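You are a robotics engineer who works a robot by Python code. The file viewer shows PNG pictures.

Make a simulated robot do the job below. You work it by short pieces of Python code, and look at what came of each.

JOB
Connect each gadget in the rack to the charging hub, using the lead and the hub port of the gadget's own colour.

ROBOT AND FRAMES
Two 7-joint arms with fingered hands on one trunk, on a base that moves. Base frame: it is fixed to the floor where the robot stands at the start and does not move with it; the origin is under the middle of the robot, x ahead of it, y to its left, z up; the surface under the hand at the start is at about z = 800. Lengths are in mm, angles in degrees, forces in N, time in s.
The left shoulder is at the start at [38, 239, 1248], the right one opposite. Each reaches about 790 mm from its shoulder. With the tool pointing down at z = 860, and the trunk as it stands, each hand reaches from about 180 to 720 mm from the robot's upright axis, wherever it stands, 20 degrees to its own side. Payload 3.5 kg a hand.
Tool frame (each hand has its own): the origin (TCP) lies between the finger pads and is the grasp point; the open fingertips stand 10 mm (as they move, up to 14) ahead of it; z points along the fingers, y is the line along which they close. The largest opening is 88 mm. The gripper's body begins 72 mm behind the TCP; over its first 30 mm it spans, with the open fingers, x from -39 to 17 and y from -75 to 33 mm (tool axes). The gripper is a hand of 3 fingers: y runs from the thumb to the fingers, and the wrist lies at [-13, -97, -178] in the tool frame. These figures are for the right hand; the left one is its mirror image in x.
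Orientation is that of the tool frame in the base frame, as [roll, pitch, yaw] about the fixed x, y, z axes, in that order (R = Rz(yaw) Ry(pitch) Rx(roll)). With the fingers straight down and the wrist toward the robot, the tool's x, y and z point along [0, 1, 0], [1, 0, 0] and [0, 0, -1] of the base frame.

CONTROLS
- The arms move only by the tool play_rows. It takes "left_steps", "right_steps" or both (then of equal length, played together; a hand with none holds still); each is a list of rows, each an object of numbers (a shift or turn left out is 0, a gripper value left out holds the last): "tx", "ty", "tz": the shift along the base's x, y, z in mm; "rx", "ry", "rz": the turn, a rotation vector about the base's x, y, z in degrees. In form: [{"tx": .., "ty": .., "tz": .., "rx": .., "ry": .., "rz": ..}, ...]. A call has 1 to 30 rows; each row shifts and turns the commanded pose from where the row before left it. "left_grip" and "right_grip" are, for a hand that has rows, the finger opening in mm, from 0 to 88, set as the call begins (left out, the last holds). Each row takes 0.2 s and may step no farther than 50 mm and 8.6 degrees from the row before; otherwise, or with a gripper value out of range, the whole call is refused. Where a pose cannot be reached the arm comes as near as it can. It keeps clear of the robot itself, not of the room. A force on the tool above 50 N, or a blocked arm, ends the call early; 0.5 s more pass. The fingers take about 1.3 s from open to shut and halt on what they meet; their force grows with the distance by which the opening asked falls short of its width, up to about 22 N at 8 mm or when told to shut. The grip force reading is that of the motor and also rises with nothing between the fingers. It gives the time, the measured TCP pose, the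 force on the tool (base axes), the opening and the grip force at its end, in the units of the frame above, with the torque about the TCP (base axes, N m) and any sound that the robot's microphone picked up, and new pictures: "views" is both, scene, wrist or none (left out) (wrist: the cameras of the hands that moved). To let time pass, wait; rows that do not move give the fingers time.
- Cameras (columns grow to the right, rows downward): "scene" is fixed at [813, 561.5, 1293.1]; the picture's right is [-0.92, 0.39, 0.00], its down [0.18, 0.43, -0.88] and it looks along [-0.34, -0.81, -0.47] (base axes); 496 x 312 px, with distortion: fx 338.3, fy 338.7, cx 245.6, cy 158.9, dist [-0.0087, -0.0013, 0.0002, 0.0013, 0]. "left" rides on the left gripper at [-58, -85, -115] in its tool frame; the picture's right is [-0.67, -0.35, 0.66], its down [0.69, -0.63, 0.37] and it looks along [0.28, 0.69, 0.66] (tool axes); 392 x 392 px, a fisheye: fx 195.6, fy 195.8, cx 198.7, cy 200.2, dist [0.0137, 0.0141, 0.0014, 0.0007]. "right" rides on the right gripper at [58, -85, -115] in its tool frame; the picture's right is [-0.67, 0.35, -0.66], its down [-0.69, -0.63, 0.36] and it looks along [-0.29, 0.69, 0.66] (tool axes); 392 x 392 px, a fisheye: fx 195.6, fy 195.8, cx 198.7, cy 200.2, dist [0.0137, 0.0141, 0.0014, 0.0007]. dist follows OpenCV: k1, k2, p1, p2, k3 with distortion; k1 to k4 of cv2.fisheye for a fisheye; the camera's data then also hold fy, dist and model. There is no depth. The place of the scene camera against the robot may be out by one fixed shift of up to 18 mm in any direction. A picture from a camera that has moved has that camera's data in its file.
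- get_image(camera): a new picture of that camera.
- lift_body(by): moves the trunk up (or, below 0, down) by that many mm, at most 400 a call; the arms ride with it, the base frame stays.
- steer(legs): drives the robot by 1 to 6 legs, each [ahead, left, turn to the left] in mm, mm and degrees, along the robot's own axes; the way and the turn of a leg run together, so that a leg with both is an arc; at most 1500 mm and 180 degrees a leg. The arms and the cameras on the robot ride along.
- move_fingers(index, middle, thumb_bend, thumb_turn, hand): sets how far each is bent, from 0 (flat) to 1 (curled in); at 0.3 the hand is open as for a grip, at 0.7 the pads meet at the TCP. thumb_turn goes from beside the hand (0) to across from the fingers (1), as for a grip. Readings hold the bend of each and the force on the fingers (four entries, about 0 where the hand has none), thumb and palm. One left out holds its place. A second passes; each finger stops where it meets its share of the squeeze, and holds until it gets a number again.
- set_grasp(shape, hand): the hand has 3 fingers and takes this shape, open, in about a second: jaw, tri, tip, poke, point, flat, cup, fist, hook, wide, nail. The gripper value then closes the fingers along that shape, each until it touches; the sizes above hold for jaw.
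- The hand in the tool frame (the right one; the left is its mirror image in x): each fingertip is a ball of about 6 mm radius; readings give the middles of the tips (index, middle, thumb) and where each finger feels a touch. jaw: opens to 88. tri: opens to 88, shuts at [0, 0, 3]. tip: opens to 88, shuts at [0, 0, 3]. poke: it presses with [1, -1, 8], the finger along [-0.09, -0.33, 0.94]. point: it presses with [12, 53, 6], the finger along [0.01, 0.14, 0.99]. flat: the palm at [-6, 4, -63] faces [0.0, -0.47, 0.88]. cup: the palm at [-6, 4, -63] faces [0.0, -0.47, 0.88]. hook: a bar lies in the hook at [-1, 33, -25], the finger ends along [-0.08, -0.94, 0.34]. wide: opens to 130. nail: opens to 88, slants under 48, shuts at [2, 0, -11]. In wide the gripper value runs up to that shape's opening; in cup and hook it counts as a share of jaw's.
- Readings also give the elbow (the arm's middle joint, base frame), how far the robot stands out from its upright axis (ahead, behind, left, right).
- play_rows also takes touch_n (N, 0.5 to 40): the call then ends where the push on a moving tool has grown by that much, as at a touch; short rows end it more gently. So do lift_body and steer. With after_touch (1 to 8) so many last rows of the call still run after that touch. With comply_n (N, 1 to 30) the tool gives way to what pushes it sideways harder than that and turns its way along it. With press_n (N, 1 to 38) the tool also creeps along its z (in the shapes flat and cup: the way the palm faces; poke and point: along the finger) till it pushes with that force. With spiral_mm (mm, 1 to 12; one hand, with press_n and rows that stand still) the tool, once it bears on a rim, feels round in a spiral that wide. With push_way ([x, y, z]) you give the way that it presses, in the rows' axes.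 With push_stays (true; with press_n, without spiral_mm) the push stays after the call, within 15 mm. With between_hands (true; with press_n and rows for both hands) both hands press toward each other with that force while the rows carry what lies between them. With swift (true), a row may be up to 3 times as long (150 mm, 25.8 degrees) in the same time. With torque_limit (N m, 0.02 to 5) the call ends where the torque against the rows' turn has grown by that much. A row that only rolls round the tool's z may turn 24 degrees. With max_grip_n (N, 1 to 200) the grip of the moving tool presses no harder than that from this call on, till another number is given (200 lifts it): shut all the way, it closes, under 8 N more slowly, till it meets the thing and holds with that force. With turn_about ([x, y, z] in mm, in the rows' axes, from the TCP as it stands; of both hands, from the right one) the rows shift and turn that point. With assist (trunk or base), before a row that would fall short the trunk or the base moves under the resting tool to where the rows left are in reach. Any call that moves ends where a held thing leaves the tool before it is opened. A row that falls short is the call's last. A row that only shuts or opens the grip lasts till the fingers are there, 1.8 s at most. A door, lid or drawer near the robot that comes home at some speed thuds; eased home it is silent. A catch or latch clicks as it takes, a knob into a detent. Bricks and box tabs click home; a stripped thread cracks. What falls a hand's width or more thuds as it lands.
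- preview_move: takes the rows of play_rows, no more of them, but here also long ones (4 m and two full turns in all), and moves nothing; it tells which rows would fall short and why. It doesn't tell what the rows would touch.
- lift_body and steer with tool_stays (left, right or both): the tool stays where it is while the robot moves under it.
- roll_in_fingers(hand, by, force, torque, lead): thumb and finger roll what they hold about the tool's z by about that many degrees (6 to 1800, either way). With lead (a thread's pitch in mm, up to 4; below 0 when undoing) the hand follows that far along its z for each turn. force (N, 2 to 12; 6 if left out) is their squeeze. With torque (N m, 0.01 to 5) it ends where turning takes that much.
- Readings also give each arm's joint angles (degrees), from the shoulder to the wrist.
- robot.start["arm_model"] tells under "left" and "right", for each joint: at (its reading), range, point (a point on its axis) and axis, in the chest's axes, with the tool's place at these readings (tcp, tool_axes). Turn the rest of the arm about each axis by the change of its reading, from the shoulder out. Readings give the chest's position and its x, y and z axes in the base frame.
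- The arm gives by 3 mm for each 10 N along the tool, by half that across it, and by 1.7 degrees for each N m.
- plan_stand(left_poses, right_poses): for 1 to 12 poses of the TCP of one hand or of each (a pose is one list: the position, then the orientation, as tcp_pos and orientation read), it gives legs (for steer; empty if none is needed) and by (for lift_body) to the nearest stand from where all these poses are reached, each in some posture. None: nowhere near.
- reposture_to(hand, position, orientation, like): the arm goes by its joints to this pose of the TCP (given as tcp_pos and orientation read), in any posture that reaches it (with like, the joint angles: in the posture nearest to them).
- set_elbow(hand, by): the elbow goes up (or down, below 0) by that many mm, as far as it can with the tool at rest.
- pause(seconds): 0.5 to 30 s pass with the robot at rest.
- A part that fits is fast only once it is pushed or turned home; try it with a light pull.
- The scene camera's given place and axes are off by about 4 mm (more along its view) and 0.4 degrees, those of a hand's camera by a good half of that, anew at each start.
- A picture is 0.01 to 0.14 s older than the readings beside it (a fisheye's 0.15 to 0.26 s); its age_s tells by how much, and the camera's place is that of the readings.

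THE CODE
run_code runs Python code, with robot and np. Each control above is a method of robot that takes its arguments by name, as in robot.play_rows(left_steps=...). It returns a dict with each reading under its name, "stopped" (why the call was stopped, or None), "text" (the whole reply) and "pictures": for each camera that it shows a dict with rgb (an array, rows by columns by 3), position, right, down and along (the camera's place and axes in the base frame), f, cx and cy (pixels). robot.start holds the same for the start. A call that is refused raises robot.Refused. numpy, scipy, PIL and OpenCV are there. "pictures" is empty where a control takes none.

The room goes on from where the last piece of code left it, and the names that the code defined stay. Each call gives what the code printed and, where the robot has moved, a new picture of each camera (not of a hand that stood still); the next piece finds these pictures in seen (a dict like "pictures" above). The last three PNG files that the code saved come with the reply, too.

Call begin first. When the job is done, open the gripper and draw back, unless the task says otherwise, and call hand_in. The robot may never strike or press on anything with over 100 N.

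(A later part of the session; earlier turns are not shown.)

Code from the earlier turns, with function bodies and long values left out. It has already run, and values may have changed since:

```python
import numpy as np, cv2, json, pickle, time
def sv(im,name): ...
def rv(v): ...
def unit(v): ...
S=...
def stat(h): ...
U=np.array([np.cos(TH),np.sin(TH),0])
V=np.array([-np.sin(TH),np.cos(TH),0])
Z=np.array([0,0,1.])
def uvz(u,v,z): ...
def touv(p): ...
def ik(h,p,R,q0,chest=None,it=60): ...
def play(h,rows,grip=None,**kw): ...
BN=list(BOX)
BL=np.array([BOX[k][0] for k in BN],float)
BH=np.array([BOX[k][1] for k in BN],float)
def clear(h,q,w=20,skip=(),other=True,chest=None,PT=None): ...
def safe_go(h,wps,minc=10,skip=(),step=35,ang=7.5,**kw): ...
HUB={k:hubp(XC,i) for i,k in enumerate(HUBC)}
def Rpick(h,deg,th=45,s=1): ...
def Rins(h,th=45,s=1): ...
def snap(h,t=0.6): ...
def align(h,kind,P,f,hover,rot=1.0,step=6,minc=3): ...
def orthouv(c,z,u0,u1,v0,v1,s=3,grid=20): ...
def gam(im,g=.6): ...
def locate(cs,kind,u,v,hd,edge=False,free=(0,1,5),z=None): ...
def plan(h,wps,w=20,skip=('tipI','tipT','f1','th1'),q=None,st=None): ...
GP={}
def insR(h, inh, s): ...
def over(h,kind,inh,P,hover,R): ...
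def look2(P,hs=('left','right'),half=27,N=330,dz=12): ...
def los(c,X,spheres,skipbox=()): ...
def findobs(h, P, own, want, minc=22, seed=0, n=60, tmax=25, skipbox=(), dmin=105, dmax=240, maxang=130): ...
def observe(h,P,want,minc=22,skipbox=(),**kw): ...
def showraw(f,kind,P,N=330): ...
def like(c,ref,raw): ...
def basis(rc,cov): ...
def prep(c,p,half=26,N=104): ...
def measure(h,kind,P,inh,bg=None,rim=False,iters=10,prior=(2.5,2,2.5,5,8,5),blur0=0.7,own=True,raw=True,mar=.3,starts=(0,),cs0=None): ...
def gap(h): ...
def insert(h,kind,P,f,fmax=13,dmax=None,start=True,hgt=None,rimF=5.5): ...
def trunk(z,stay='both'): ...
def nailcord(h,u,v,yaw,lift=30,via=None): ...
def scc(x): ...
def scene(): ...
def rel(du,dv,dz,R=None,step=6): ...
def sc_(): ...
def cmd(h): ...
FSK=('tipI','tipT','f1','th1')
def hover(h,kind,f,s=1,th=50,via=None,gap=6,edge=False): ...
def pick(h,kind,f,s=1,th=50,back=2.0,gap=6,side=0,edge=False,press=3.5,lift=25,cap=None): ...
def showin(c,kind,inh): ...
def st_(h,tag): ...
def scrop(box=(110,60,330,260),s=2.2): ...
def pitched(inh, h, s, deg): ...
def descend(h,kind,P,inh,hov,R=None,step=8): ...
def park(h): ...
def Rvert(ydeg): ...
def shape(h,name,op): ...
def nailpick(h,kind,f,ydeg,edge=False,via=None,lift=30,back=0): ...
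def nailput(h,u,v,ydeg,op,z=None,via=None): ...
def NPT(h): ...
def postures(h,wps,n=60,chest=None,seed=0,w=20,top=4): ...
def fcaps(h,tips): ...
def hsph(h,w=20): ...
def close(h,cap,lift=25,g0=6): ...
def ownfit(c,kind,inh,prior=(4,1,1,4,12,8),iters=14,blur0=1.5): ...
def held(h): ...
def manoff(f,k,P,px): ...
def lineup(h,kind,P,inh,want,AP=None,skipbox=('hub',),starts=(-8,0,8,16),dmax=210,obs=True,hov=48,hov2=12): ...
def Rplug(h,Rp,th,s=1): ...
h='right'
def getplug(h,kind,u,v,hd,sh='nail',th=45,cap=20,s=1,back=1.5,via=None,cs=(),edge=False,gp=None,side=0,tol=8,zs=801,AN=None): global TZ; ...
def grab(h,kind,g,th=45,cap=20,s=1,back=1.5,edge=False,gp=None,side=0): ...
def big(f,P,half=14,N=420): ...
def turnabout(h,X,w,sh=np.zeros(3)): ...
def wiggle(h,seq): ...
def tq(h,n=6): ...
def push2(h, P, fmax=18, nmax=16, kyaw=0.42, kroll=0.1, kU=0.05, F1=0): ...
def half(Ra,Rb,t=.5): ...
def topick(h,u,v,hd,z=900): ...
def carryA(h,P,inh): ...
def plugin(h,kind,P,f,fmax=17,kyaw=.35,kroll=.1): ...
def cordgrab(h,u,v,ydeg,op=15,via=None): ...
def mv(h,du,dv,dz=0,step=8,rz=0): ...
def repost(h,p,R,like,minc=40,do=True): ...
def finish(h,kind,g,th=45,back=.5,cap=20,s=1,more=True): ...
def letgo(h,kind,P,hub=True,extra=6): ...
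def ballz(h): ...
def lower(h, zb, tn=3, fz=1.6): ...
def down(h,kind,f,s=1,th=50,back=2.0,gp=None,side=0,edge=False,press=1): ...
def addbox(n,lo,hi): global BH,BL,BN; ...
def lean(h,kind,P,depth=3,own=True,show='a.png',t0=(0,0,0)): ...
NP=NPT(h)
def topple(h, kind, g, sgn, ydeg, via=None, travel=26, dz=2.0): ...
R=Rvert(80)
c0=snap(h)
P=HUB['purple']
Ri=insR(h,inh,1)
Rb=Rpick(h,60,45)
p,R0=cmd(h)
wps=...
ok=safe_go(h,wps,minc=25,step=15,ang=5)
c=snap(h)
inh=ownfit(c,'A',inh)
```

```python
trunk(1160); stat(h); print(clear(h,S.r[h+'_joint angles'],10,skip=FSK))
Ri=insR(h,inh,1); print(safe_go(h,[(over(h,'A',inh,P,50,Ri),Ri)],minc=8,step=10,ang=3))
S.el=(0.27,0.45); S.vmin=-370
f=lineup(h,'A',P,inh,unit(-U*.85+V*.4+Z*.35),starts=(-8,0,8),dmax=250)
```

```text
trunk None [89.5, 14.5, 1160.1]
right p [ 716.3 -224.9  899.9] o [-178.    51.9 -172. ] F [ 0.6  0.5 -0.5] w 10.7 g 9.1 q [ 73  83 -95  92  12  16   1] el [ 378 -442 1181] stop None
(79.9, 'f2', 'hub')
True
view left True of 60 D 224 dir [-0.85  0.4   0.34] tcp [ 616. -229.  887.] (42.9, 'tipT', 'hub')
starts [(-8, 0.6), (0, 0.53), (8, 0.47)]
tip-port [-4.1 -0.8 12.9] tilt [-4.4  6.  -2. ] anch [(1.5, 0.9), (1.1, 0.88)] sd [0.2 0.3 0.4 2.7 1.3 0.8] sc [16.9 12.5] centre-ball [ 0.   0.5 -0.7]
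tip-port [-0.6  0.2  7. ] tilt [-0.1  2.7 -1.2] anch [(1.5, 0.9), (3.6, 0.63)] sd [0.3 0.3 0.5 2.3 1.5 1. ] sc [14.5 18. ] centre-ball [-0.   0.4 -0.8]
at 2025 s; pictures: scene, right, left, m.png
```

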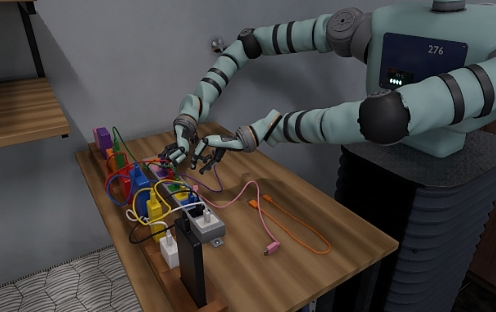

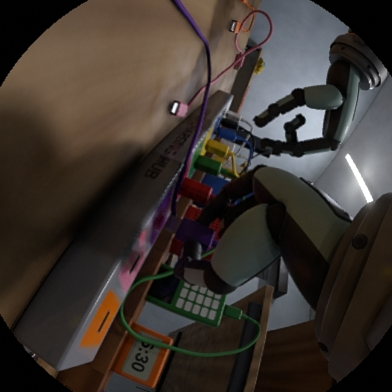

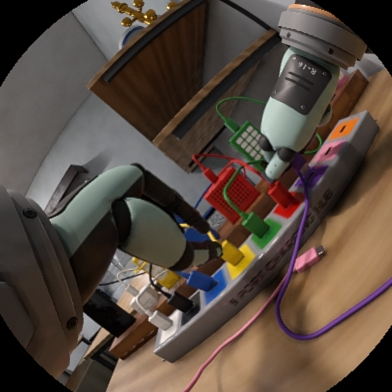

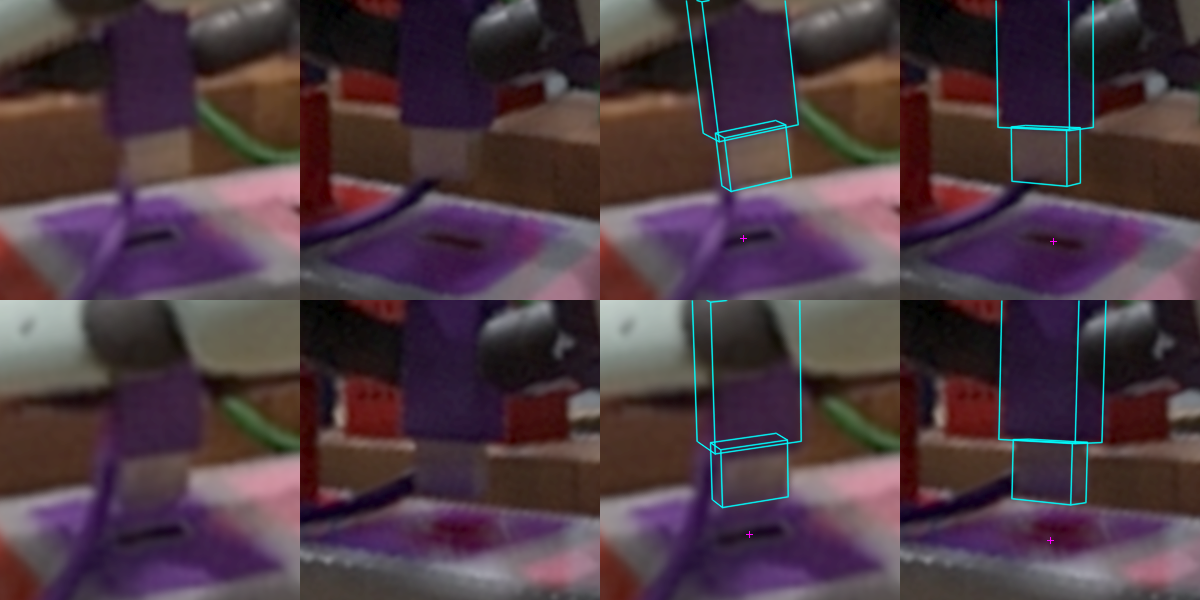

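```python
f['e']=np.array([-0.5,0.3,6.3])
ok=plugin(h,'A',P,f,kyaw=.2,fmax=14); print(ok, S.r.get('right_touch'))
sv(look2(P),'a.png')
```

```text
1.5:1(1,-2)g10,w24 0.5:1(-1,-1)g10,w23 -0.5:2(-0,-1)g18,w24 -1.5:4(0,-2)g20,w24 -2.5:4(-0,-1)g20,w24
1:6(1,-1)T70,w24 2:6(-2,-2)T110,w24 3:6(-0,-1)T70,w24 4:8(-1,-0)T40,w24 5:9(1,-0)T90,w24 6:9(-1,-1)T80,w24 7:9(-0,0)T50,w24 8:11(-0,0)T60,w24 9:12(-0,-1)T60,w24 10:12(-0,0)T20,w24 11:11(-1,0)T80,w24 12:12(-2,1)T100,w24 13:13(-3,-2)T90,w24 heard: snap 14:14(-0,-0)T110,w23
True [[2.3, 7.0, -9.4], None, [1.5, -10.0, -9.8]]
at 2041 s; pictures: scene, right, a.png
```

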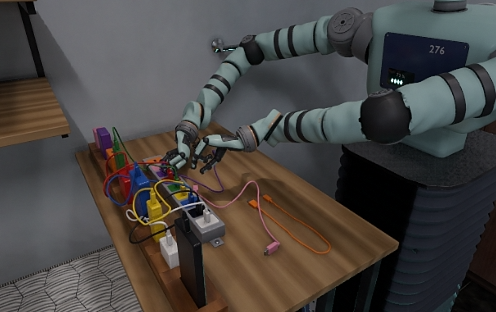

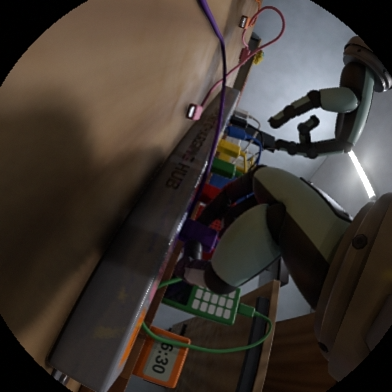

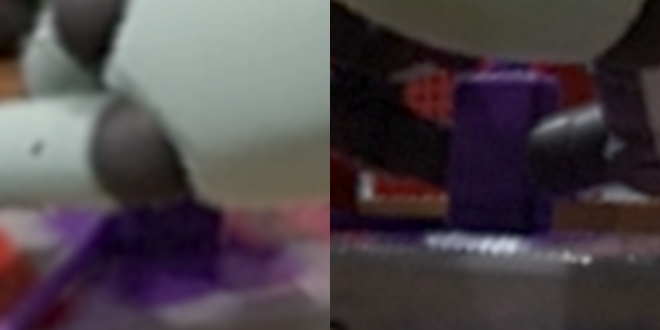

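```python
letgo(h,'A',P,extra=5)
mv(h,-20,0,60,step=10)
def Rside(th): return rv([0,0,-90])@Rins('right',th)
a=touv(GP['purple']); BLs,BHs,BNs=BL.copy(),BH.copy(),list(BN)
NP=NPT(h)
for name in ('purple','pink'):
    if name=='pink': addbox('purpleP',a+[-4,-6,0],a+[4,6,30])
    for th in (30,40,50,60):
        R=Rside(th); p=GP[name]+Z*11-R@NP; res=[]
        for q0 in ([30,10,-20,60,0,-60,60],[50,40,-60,60,20,-40,0],[30,20,0,60,90,-60,-20]):
            q,e=ik(h,p,R,np.array(q0,float),it=60); res.append((np.round(q).astype(int).tolist(),round(e,1),clear(h,q,8,skip=FSK,PT=(p,R))))
        print(name,th,touv(p+R@np.array([-13,-97,-178])).round(),res[0],res[1][1:],res[2][1:])
BL,BH,BN=BLs,BHs,BNs
print(S.r['chest position'])
```

```text
unload 13.5 10.8 8.0 8.0 5.4 2.9 2.8 1.6 -1.2 -4.0
  open gap 33.4 ff 2.7 0.1 Fz -1.1 ballz [46.2, 42.8] 
True
purple 30 [ 670. -388. 1019.] ([57, 40, -24, 46, 7, -65, 18], np.float64(0.2), (21.8, 'th2', 'purpleG')) (np.float64(0.4), (21.8, 'th2', 'purpleG')) (np.float64(0.2), (21.8, 'th2', 'purpleG'))
purple 40 [ 670. -407. 1041.] ([58, 41, -19, 46, 17, -64, 13], np.float64(0.2), (25.2, 'f2', 'purpleG')) (np.float64(0.2), (25.2, 'f2', 'purpleG')) (np.float64(0.0), (25.2, 'f2', 'purpleG'))
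purple 50 [ 670. -430. 1060.] ([59, 42, -14, 44, 27, -64, 8], np.float64(0.4), (26.8, 'f2', 'purpleG')) (np.float64(0.2), (26.8, 'f2', 'purpleG')) (np.float64(0.3), (26.8, 'f2', 'purpleG'))
purple 60 [ 670. -455. 1074.] ([62, 43, -10, 38, 37, -64, 3], np.float64(0.1), (28.1, 'f2', 'purpleG')) (np.float64(0.1), (28.1, 'f2', 'purpleG')) (np.float64(0.2), (28.1, 'f2', 'purpleG'))
pink 30 [ 670. -462.  999.] ([69, 39, -33, 11, 1, -35, 14], np.float64(1.6), (-16.4, 'palm', 'purpleP')) (np.float64(1.6), (-16.4, 'palm', 'purpleP')) (np.float64(1.6), (-16.4, 'palm', 'purpleP'))
pink 40 [ 670. -481. 1021.] ([69, 42, -28, 14, 18, -37, 1], np.float64(3.3), (-4.0, 'palm', 'purpleP')) (np.float64(3.1), (-4.0, 'palm', 'purpleP')) (np.float64(3.3), (-4.0, 'palm', 'purpleP'))
pink 50 [ 670. -503. 1040.] ([67, 47, -39, 21, 45, -42, -2], np.float64(8.9), (8.7, 'palm', 'purpleP')) (np.float64(27.3), (8.7, 'palm', 'purpleP')) (np.float64(8.9), (8.7, 'palm', 'purpleP'))
pink 60 [ 670. -528. 1054.] ([67, 49, -32, 21, 55, -46, -10], np.float64(17.5), (21.3, 'palm', 'purpleP')) (np.float64(22.2), (21.3, 'palm', 'purpleP')) (np.float64(19.5), (21.3, 'palm', 'purpleP'))
[89.7, 15.4, 1156.1]
at 2059 s; pictures: scene, right, left, a.png
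```

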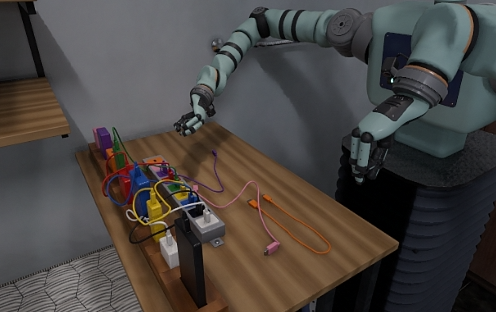

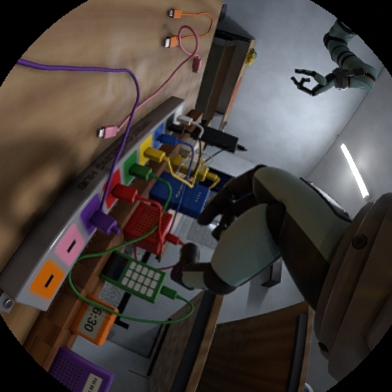

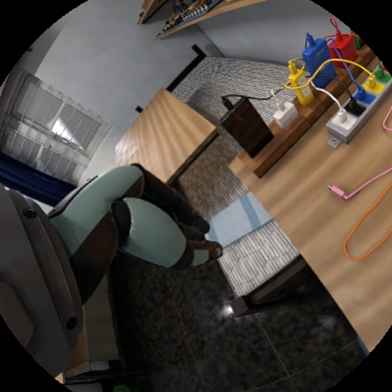

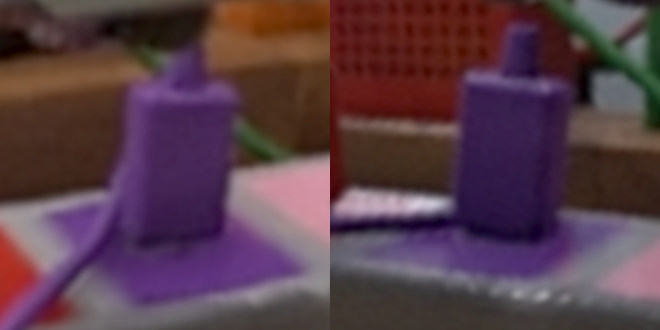

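```python
trunk(1225); p,R0=cmd(h); stat(h)
R=Rvert(-18)
if repost(h,uvz(560,-330,970),Rvert(20),[15,50,-15,100,70,-60,20],minc=35):
    wps=[(uvz(490,-420,885),R)]
    plan(h,wps+[(uvz(475,-415,807)-R@NP,R),(uvz(555,-410,807)-Rvert(80)@NP,Rvert(80))])
    print(safe_go(h,wps,minc=25)); c0=snap(h)
    sv(gam(orthouv(c0,804,400,640,-520,-220,s=3)),'a.png')
```

```text
trunk None [71.5, 11.6, 1226.9]
right p [ 669.2 -237.1  932.3] o [171.4  60.1 178.6] F [ 0.1 -0.1  0.7] w 21.3 g 0.0 q [ 37  79 -63  94  22  19 -26] el [ 311 -470 1174] stop None
repost [ 22.  62. -14. 109.  82. -78.  33.] 0.0 (59.2, 'fore1.00', 'bar')
None [ 22.  63. -14. 110.  82. -78.  34.]
[ -2  59  -7 115  53 -77  69] 0.0 (57.4, 'fore1.00', 'bar') el [ 122. -496. 1066.]
[ -4  51 -12 105  38 -64  64] 0.0 (15.7, 'f2', 'table') el [ 105. -468. 1029.]
[ 39  50 -35  42 131 -89 -76] 0.1 (15.7, 'f2', 'table') el [ 296. -436. 1080.]
every row is in reach
True
at 2065 s; pictures: scene, right, a.png
```

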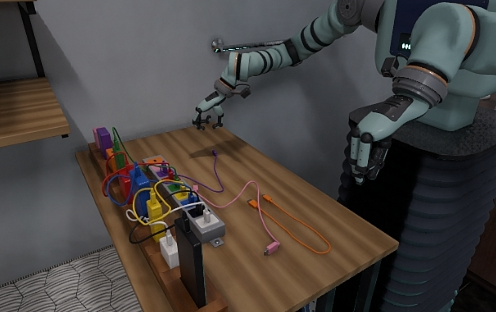

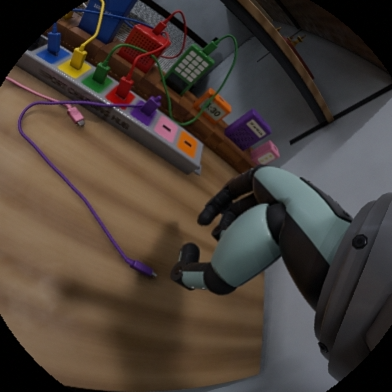

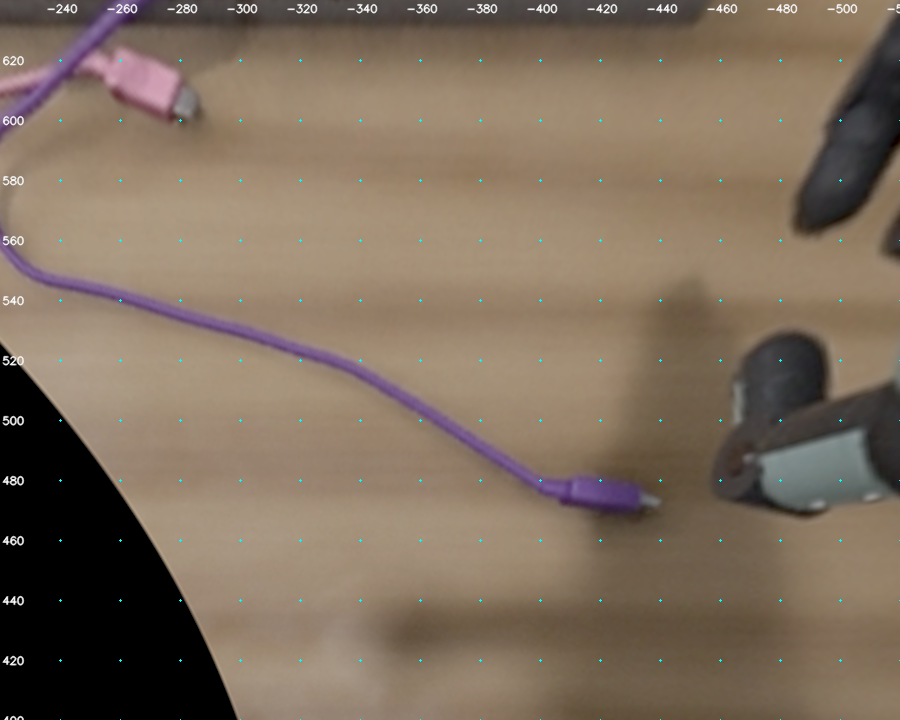

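```python
g=locate([c0],'C',475,-421,-99,edge=True); sv(gam(g['im']),'p.png')
assert np.linalg.norm(touv(g['p'])[:2]-[475,-421])<3
def held(h): return gap(h)>13.2 and S.r[h+'_finger forces'][0]>1
print(nailpick(h,'C',g,g['hd']+90,edge=True,lift=15))
R=Rvert(82)
wps=[(uvz(510,-430,825)-Rvert(35)@NP,Rvert(35)),(uvz(548,-425,822)-R@NP,R)]
if held(h) and safe_go(h,wps,minc=10,step=8,ang=5):
    st_(h,'there'); play(h,[dict(tz=-4)]*2); lower(h,6.3); st_(h,'put')
    play(h,[{'tx':0}]*5,grip=17); mv(h,0,0,18,step=5); mv(h,-5,5,45,step=15)
    print(safe_go(h,[(uvz(540,-420,900),Rvert(0)),(uvz(540,-455,885),Rvert(-95))],minc=20))
c0=snap(h); sv(gam(orthouv(c0,804,480,640,-500,-300,s=4)),'a.png')
```

```text
plug [ 474.2 -419.6  806.7] head -100.5 sd [0.8 0.7 1. ] sc [14.8] off 0.0 step 0.11
  down gap 29.3 ff 2.5 0.1 Fz 2.2 ballz [4.8, 5.3] 
  closed gap 18.0 ff 7.4 6.0 Fz 2.2 ballz [4.0, 4.6] 
  lifted gap 18.0 ff 5.9 5.7 Fz -0.8 ballz [19.2, 19.8] 
True
  there gap 16.3 ff 5.4 5.3 Fz -0.1 ballz [20.2, 21.2] 
  put gap 16.3 ff 5.3 5.4 Fz 0.2 ballz [5.7, 6.8] 
True
at 2091 s; pictures: scene, right, p.png, a.png
```

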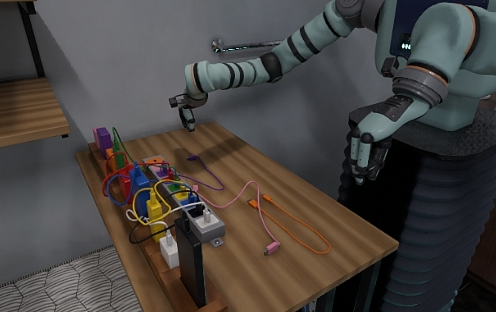

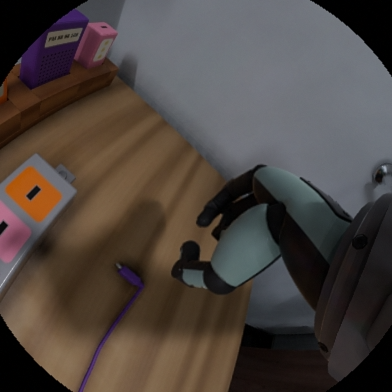

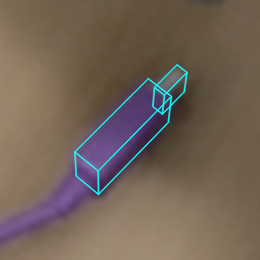

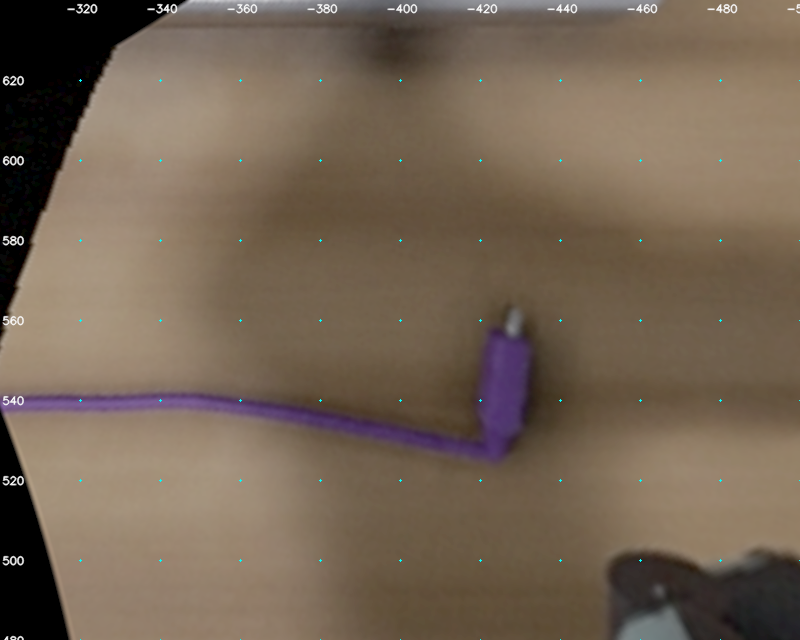

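```python
g=locate([c0],'C',545,-426,-8,edge=True); sv(gam(g['im']),'p.png')
assert np.linalg.norm(touv(g['p'])[:2]-[545,-426])<3
print(nailpick(h,'C',g,g['hd']-90,edge=True,lift=15))
R=Rvert(-95)
wps=[(uvz(470,-600,830)-R@NP,R),(uvz(590,-595,822)-R@NP,R)]
plan(h,wps+[(uvz(590,-595,807)-R@NP,R)])
if held(h) and safe_go(h,wps,minc=10,step=10,ang=5):
    st_(h,'there'); play(h,[dict(tz=-4)]*2); lower(h,6.3); st_(h,'put')
    play(h,[{'tx':0}]*5,grip=17); mv(h,0,0,18,step=5); mv(h,-30,30,60,step=15)
c0=snap(h); sv(gam(orthouv(c0,804,440,680,-640,-340,s=3)),'a.png'); sv(scrop((130,100,330,260),4),'b.png')
```

```text
plug [ 546.7 -424.6  806.7] head -6.8 sd [0.7 0.7 0.7] sc [7.7] off 0.2 step 0.07
  down gap 29.5 ff 0.2 0.0 Fz 0.0 ballz [5.0, 6.9] 
  closed gap 15.9 ff 7.1 5.8 Fz 2.1 ballz [6.1, 6.5] 
  lifted gap 16.1 ff 6.4 6.5 Fz 0.0 ballz [19.1, 20.4] 
True
[  15   61  -21   77   58 -101  136] 0.0 (30.6, 'f2', 'table') el [ 188. -492. 1079.]
[ 46  44 -32  31  46 -84 118] 0.4 (30.7, 'f2', 'table') el [ 329. -408. 1088.]
[ 48  41 -33  22  44 -77 115] 0.4 (15.7, 'f2', 'table') el [ 342. -391. 1090.]
every row is in reach
  there gap 16.7 ff 6.4 6.5 Fz -0.9 ballz [17.9, 19.2] 
  put gap 16.7 ff 7.0 6.8 Fz 1.0 ballz [5.2, 6.5]
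at 2116 s; pictures: scene, right, p.png, a.png, b.png
```

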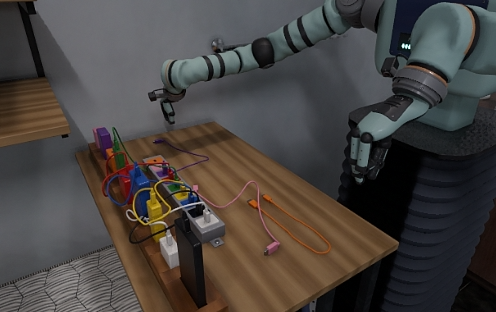

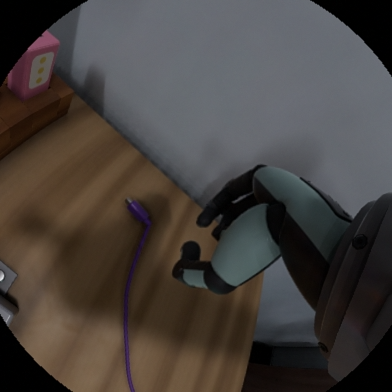

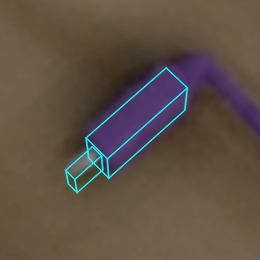

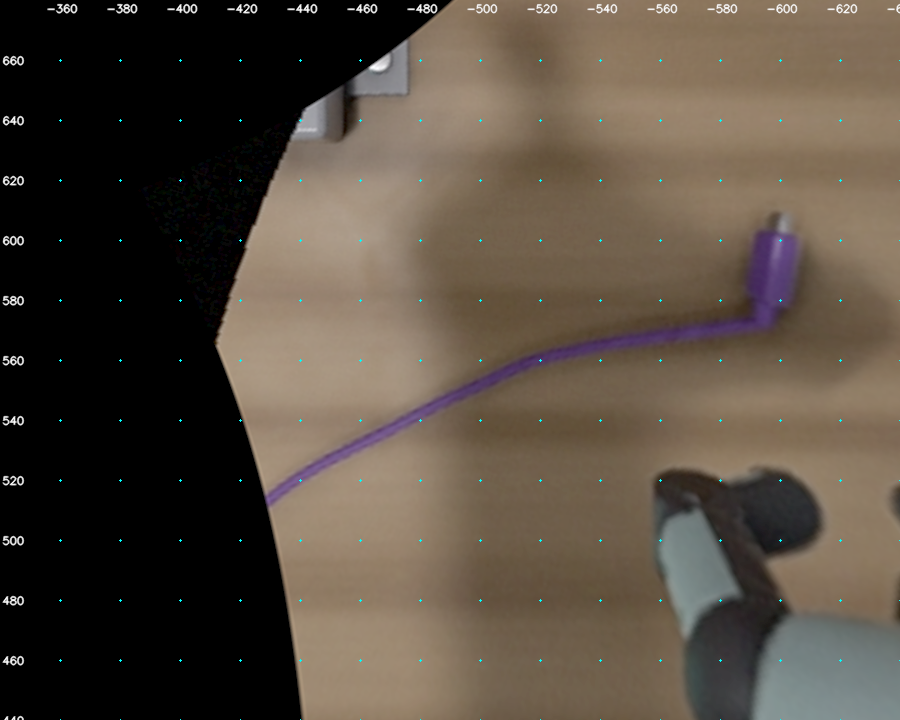

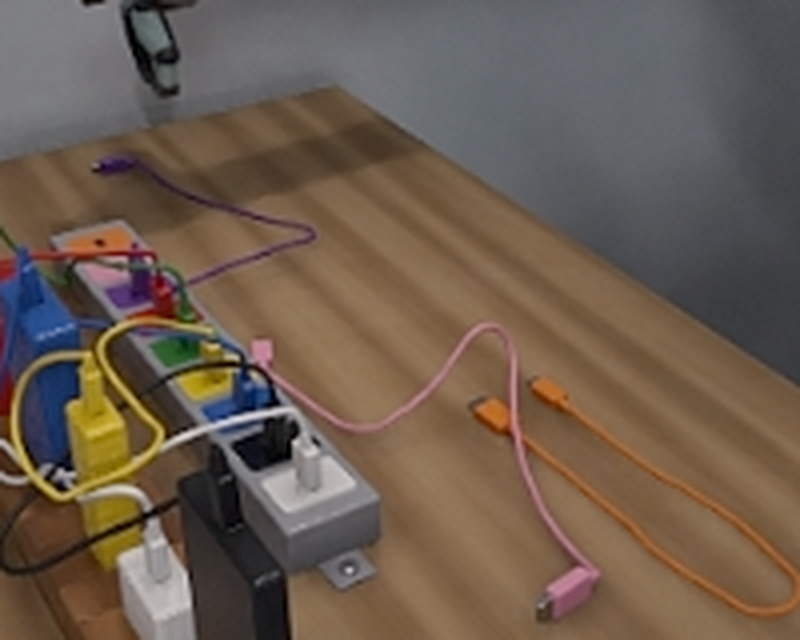

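```python
p,R0=cmd(h); print(safe_go(h,[(uvz(550,-470,950),Rpick(h,25,35)),(uvz(570,-330,980),Rpick(h,60,45))],minc=25))
L='left'; shape(L,'nail',22); NL=NPT(L); R=Rvert(-80); stat(L)
wps=[(uvz(560,60,950),Rvert(-40)),(uvz(585,0,885),R)]
plan(L,wps+[(uvz(584,20,807)-R@NL,R),(uvz(575,-10,807)-Rvert(5)@NL,Rvert(5))])
print(safe_go(L,wps,minc=20)); c0=snap(L)
g=locate([c0],'A',583,20,10,edge=True); sv(gam(g['im']),'p.png'); sv(gam(orthouv(c0,806,500,640,-80,80,s=4)),'a.png')
```

```text
True
left p [ 502.5  257.6 1040.3] o [-179.9    0.2   99.8] F [-0.2 -0.4  0. ] w 22.8 g 0.1 q [  64   62  -57  126   80 -102  107] el [ 256  504 1199] stop None
[ 59  45 -60 107  69 -71  53] 0.0 (160.6, 'f2', 'blackP') el [ 366.  389. 1126.]
[ 62  28 -63  73 101 -61 -18] 0.0 (91.4, 'f2', 'hub') el [ 390.  309. 1103.]
[ 54  23 -62  59 101 -56 -35] 0.0 (15.7, 'f2', 'table') el [ 369.  290. 1061.]
[ 41   7 -53  75  26 -89  94] 0.1 (15.7, 'f2', 'table') el [313. 231. 995.]
every row is in reach
True
plug [578.1  16.7 808.7] head 10.1 sd [0.6 0.6 0.3] sc [19.1] off 0.2 step 0.15
at 2127 s; pictures: scene, right, left, p.png, a.png
```

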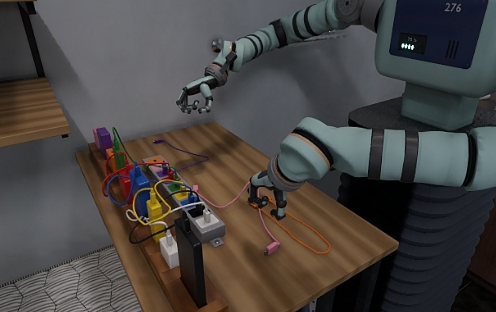

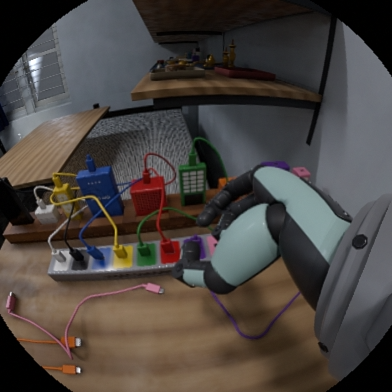

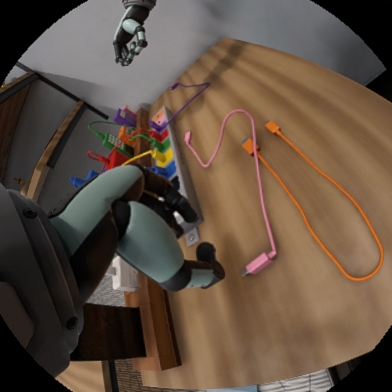

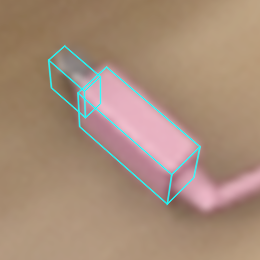

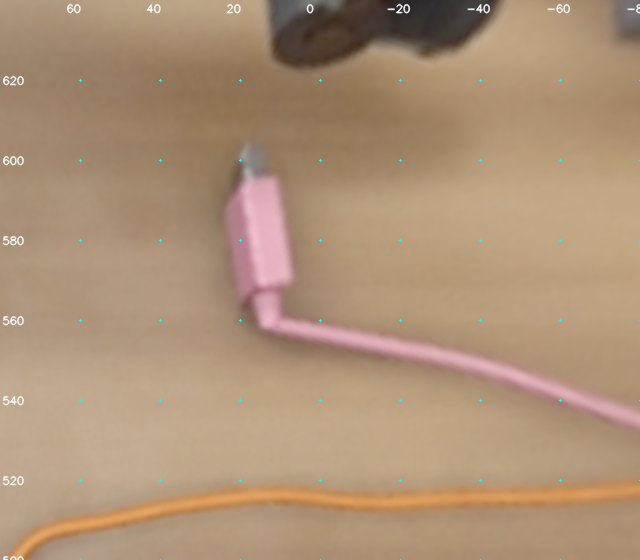

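```python
print(nailpick(L,'A',g,g['hd']-90,edge=True,lift=15))
R=Rvert(2)
wps=[(uvz(578,22,823)-Rvert(-40)@NL,Rvert(-40)),(uvz(572,25,822)-R@NL,R)]
if held(L) and safe_go(L,wps,minc=10,step=8,ang=5):
    st_(L,'there'); play(L,[dict(tz=-4)]*2); lower(L,6.3); st_(L,'put')
    play(L,[{'tx':0}]*5,grip=19); mv(L,0,0,18,step=5); mv(L,0,0,40,step=15)
    print(safe_go(L,[(uvz(590,10,885),Rvert(-80))],minc=20))
c0=snap(L); sv(gam(orthouv(c0,806,500,640,-80,80,s=4)),'a.png')
g=locate([c0],'A',572,25,92,edge=True); sv(gam(g['im']),'p.png')
```

```text
down gap 33.3 ff 0.0 0.0 Fz 1.7 ballz [5.2, 7.5] 
  closed gap 17.3 ff 6.5 7.1 Fz 4.1 ballz [5.5, 6.6] 
  lifted gap 17.3 ff 6.3 6.1 Fz -0.1 ballz [18.6, 19.7] 
True
  there gap 17.3 ff 6.1 5.9 Fz 0.1 ballz [18.7, 19.8] 
  put gap 16.3 ff 6.9 7.1 Fz 0.8 ballz [5.8, 6.7] 
True
plug [575.1  26.9 808.7] head 78.5 sd [0.7 0.7 0.4] sc [36.6] off 0.2 step 0.45
at 2152 s; pictures: scene, left, a.png, p.png
```

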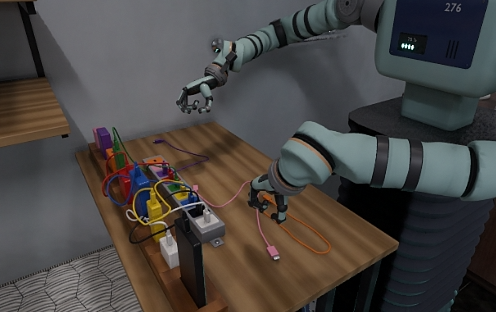

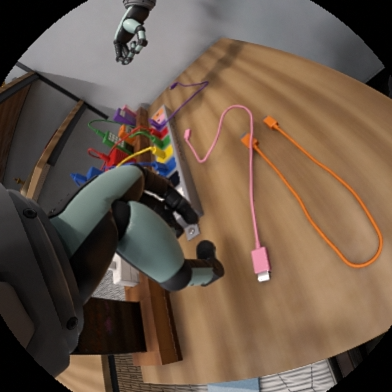

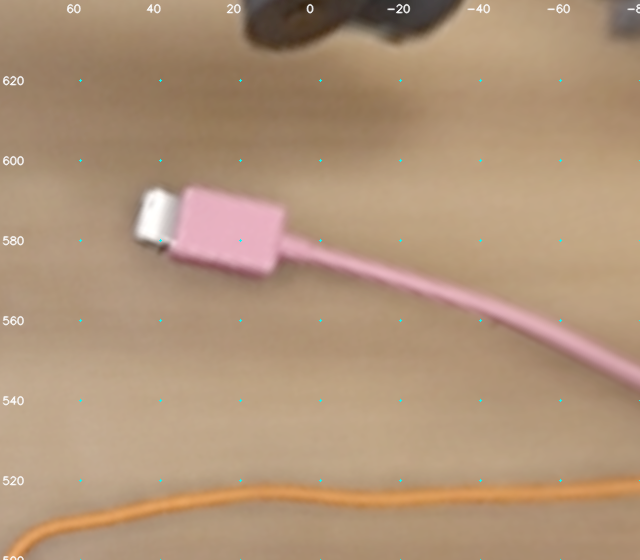

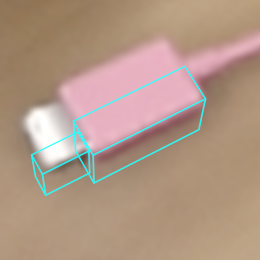

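```python
g=locate([c0],'A',582,22,79); cL=c0
shape(L,'tip',9); print(park(L))
inh=getplug(h,'A',*touv(g['p'])[:2],g['hd'],back=0.5,cs=[cL],via=[(uvz(570,-200,990),Rpick(h,65,45)),(uvz(575,-60,960),Rpick(h,75,45))])
```

```text
plug [582.  23. 805.] head 77.9 sd [0.6 0.6 0.2] sc [30.3] off 0.5 step 0.63
True
plug [581.2  21.3 805. ] head 77.3 sd [0.3 0.3 0.2] sc [30.3 14.  14.9] off 1.3 step 0.25
  down gap 38.6 ff 0.1 0.1 Fz 1.3 ballz [5.6, 6.1] 
  closed gap 26.3 ff 6.8 6.7 Fz 3.0 ballz [6.0, 7.3] 
  tight gap 24.2 ff 8.2 8.1 Fz -0.2 ballz [30.7, 29.6] 
in-hand change [ 1.6 -0.2  0.5] [-2.8 -3.8 -2.2] [17.5]
theta 41.1 inh [ 3.2 -2.8 -9.1] tips [[3.7, 9.1, -10.0], [1.0, -15.1, -11.4]]
at 2179 s; pictures: scene, right, left, p.png
```

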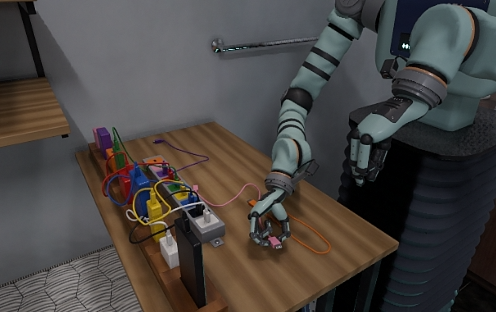

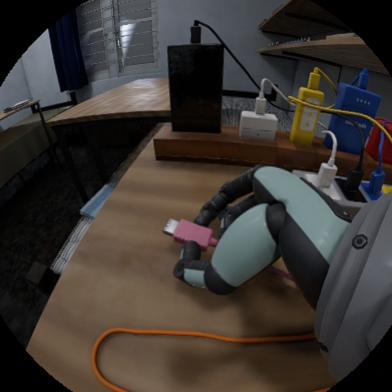

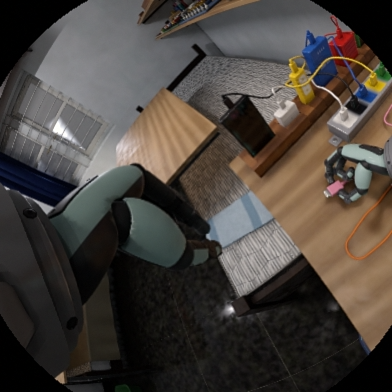

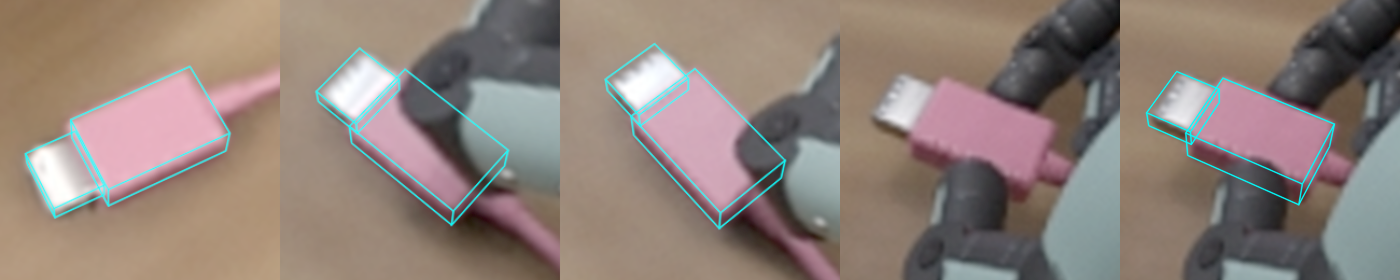

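```python
P=HUB['pink']; Ri=insR(h,inh,1); p,R0=cmd(h); Rb=Rpick(h,75,45)
wps=[(uvz(570,15,910),R0),(uvz(545,-80,1030),Rb),(uvz(545,-230,1050),Rb),(uvz(595,-330,1010),half(Rb,Ri)),(over(h,'A',inh,P-V*12-U*25,90,Ri),Ri),(over(h,'A',inh,P,50,Ri),Ri)]
plan(h,wps+[(over(h,'A',inh,P,-14,Ri),Ri)])
ok=safe_go(h,wps,minc=25,step=18,ang=5); print(ok,held(h)); st_(h,'over'); stat(h)
c=snap(h); inh=ownfit(c,'A',inh); sv(showin(c,'A',inh),'a.png'); sv(scrop((110,90,330,260),4),'b.png')
```

```text
[ 29  22 -43 103  26 -62 106] 0.0 (61.4, 'f2', 'table') el [ 271. -319.  980.]
[ 29  38 -29 127  51 -84 113] 0.0 (122.0, 'f2', 'hub') el [ 270. -398. 1021.]
[ 15  61  -9 125  72 -63  91] 0.0 (64.4, 'fore1.00', 'bar') el [ 192. -496. 1088.]
[ 17  65 -11 102  98 -47 -11] 0.0 (52.4, 'fore1.00', 'bar') el [ 196. -505. 1109.]
[ 22  51  -6  79 111 -64 -99] 0.5 (58.5, 'fore1.00', 'bar') el [ 227. -464. 1059.]
[  27   45   -8   68  109  -63 -106] 0.0 (78.0, 'f2', 'hub') el [ 253. -436. 1044.]
[  28   38   -6   56  110  -61 -120] 0.0 (14.0, 'f2', 'hub') el [ 264. -409. 1026.]
every row is in reach
True True
  over gap 24.3 ff 8.2 8.3 Fz -0.6 ballz [98.8, 100.9] 
right p [ 721.4 -262.2  896.4] o [-176.5   49.  -170.5] F [ 0.7  0.2 -0.6] w 10.5 g 9.1 q [  26   46   -8   70  108  -61 -106] el [ 319 -389 1044] stop None
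in-hand change [-0.3 -0.1 -0.2] [-0.9 -0.9  0.7] [11.4]
at 2192 s; pictures: scene, right, a.png, b.png
```

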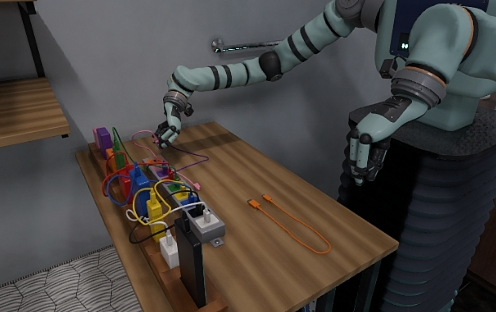

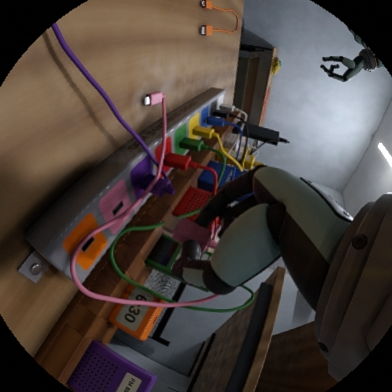

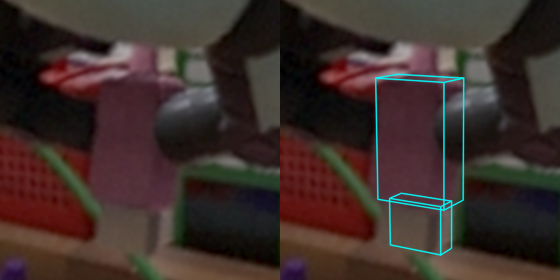

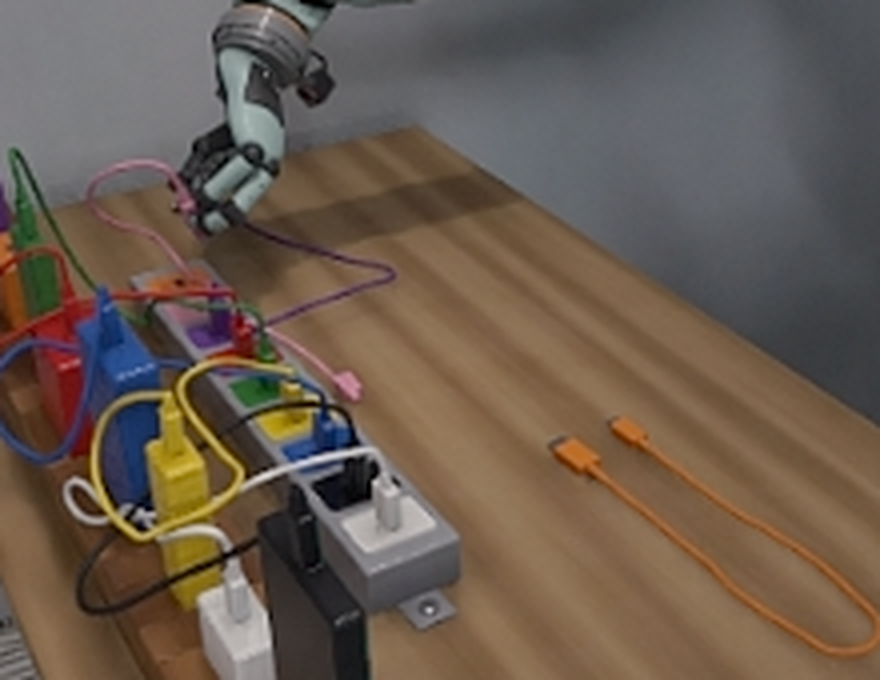

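```python
trunk(1150); print(clear(h,S.r[h+'_joint angles'],10,skip=FSK))
Ri=insR(h,inh,1); print(safe_go(h,[(over(h,'A',inh,P,50,Ri),Ri)],minc=8,step=10,ang=3))
S.el=(0.3,0.48); S.vmin=-400
f=lineup(h,'A',P,inh,unit(-U*.82+V*.42+Z*.38),starts=(-8,0,8),dmax=260)
```

```text
trunk None [93.6, 16.5, 1149.6]
(78.2, 'f2', 'hub')
True
view left True of 60 D 238 dir [-0.82  0.4   0.42] tcp [ 594. -237.  879.] (48.0, 'tipI', 'hub')
starts [(-8, 0.68), (0, 0.67), (8, 0.68)]
tip-port [-1.4  1.1 11.7] tilt [ 1.9 -2.2 -3.8] anch [(0.8, 0.98), (1.1, 0.94)] sd [0.4 0.4 0.6 2.9 1.8 1.4] sc [21.6 19.7] centre-ball [ 0.7 -0.9 -0.8]
tip-port [-2.5 -2.   6.2] tilt [-2.7  6.4 -0.9] anch [(0.8, 0.98), (1.3, 0.63)] sd [0.3 0.3 0.5 2.1 1.7 1. ] sc [23.5 25.6] centre-ball [-0.7 -0.3 -1.5]
at 2204 s; pictures: scene, right, left, m.png
```

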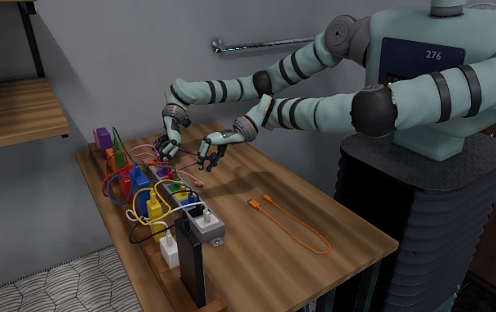

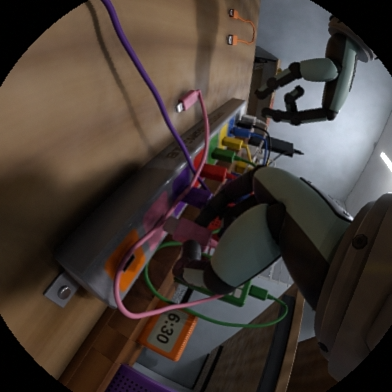

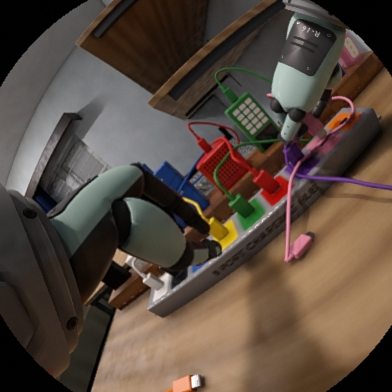

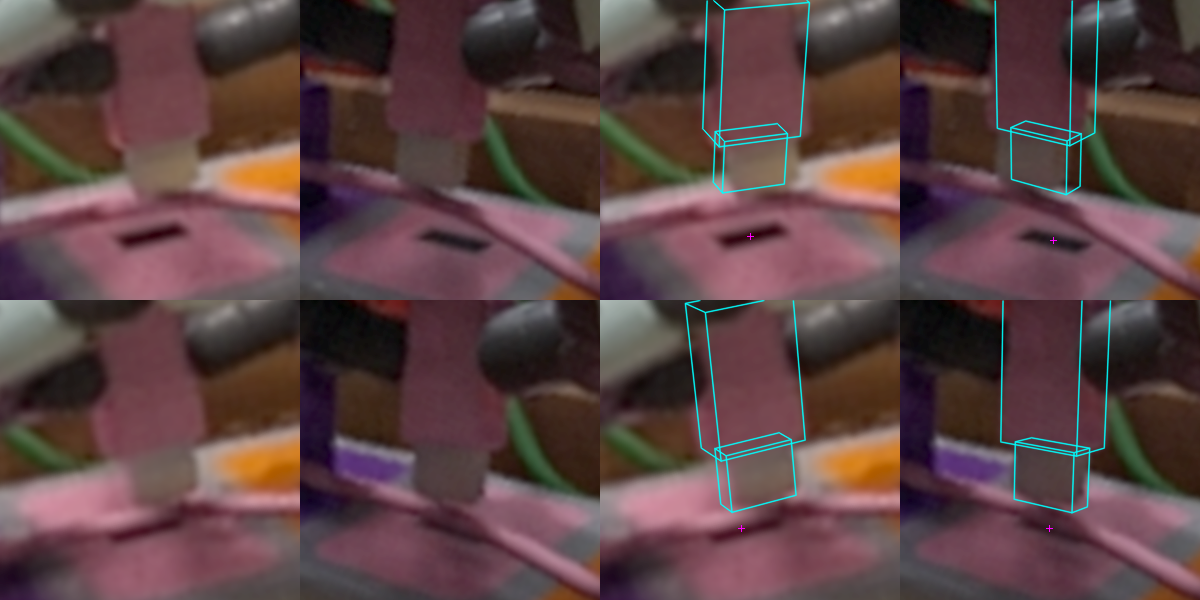

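```python
inh=f['inh']
mv(h,0,0,12,step=4); mv(h,17,2,0,step=5); mv(h,0,0,-15.5,step=3); print(S.r[h+'_ft_force'])
mv(h,-33,0,0,step=3); print(S.r[h+'_ft_force']); mv(h,18,0,0,step=4); mv(h,0,0,3)
f=measure(h,'A',P,inh,bg=S.bg,prior=(2,2,2,4,6,4)); big(f,P,half=18)
```

```text
[0.3, 0.2, 0.7]
[-0.9, 0.0, 0.2]
tip-port [-2.8 -0.2  4.9] tilt [-5.6 12.5  0.1] anch [(0.8, 0.98), (0.6, 0.89)] sd [0.3 0.3 0.6 2.7 2.1 1.2] sc [15.8 23.6] centre-ball [-0.6  0.5 -2.6]
at 2213 s; pictures: scene, m.png, b.png
```

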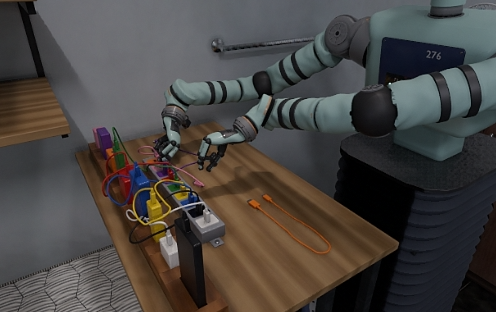

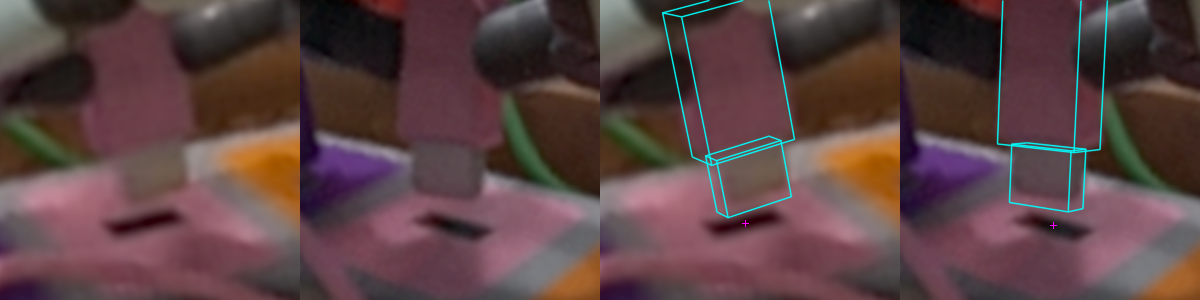

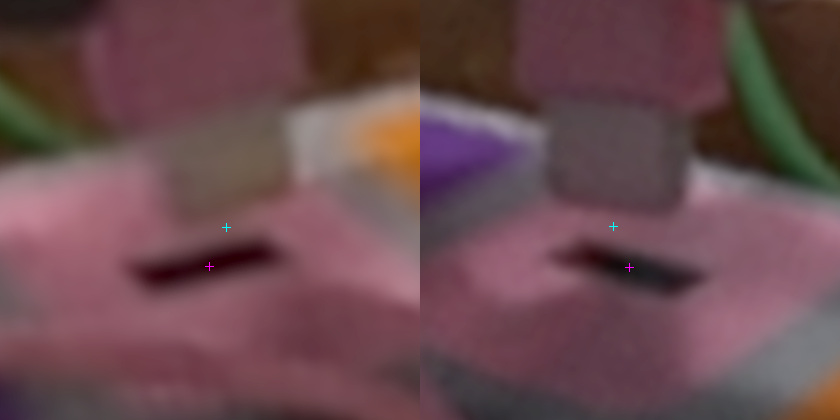

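```python
align(h,'A',P,f,5.5,rot=.8)
f=measure(h,'A',P,f['inh'],bg=S.bg,prior=(1.5,1.5,1.5,3,5,3)); big(f,P,half=18)
```

```text
tip-port [ 3.5 -2.   4.2] tilt [-3.3 -0.7  1.1] anch [(0.8, 0.98), (1.3, 0.67)] sd [0.3 0.3 0.7 2.1 2.4 1. ] sc [23.1 34.4] centre-ball [ 0.5  0.9 -4.2]
at 2214 s; pictures: scene, right, m.png, b.png
```

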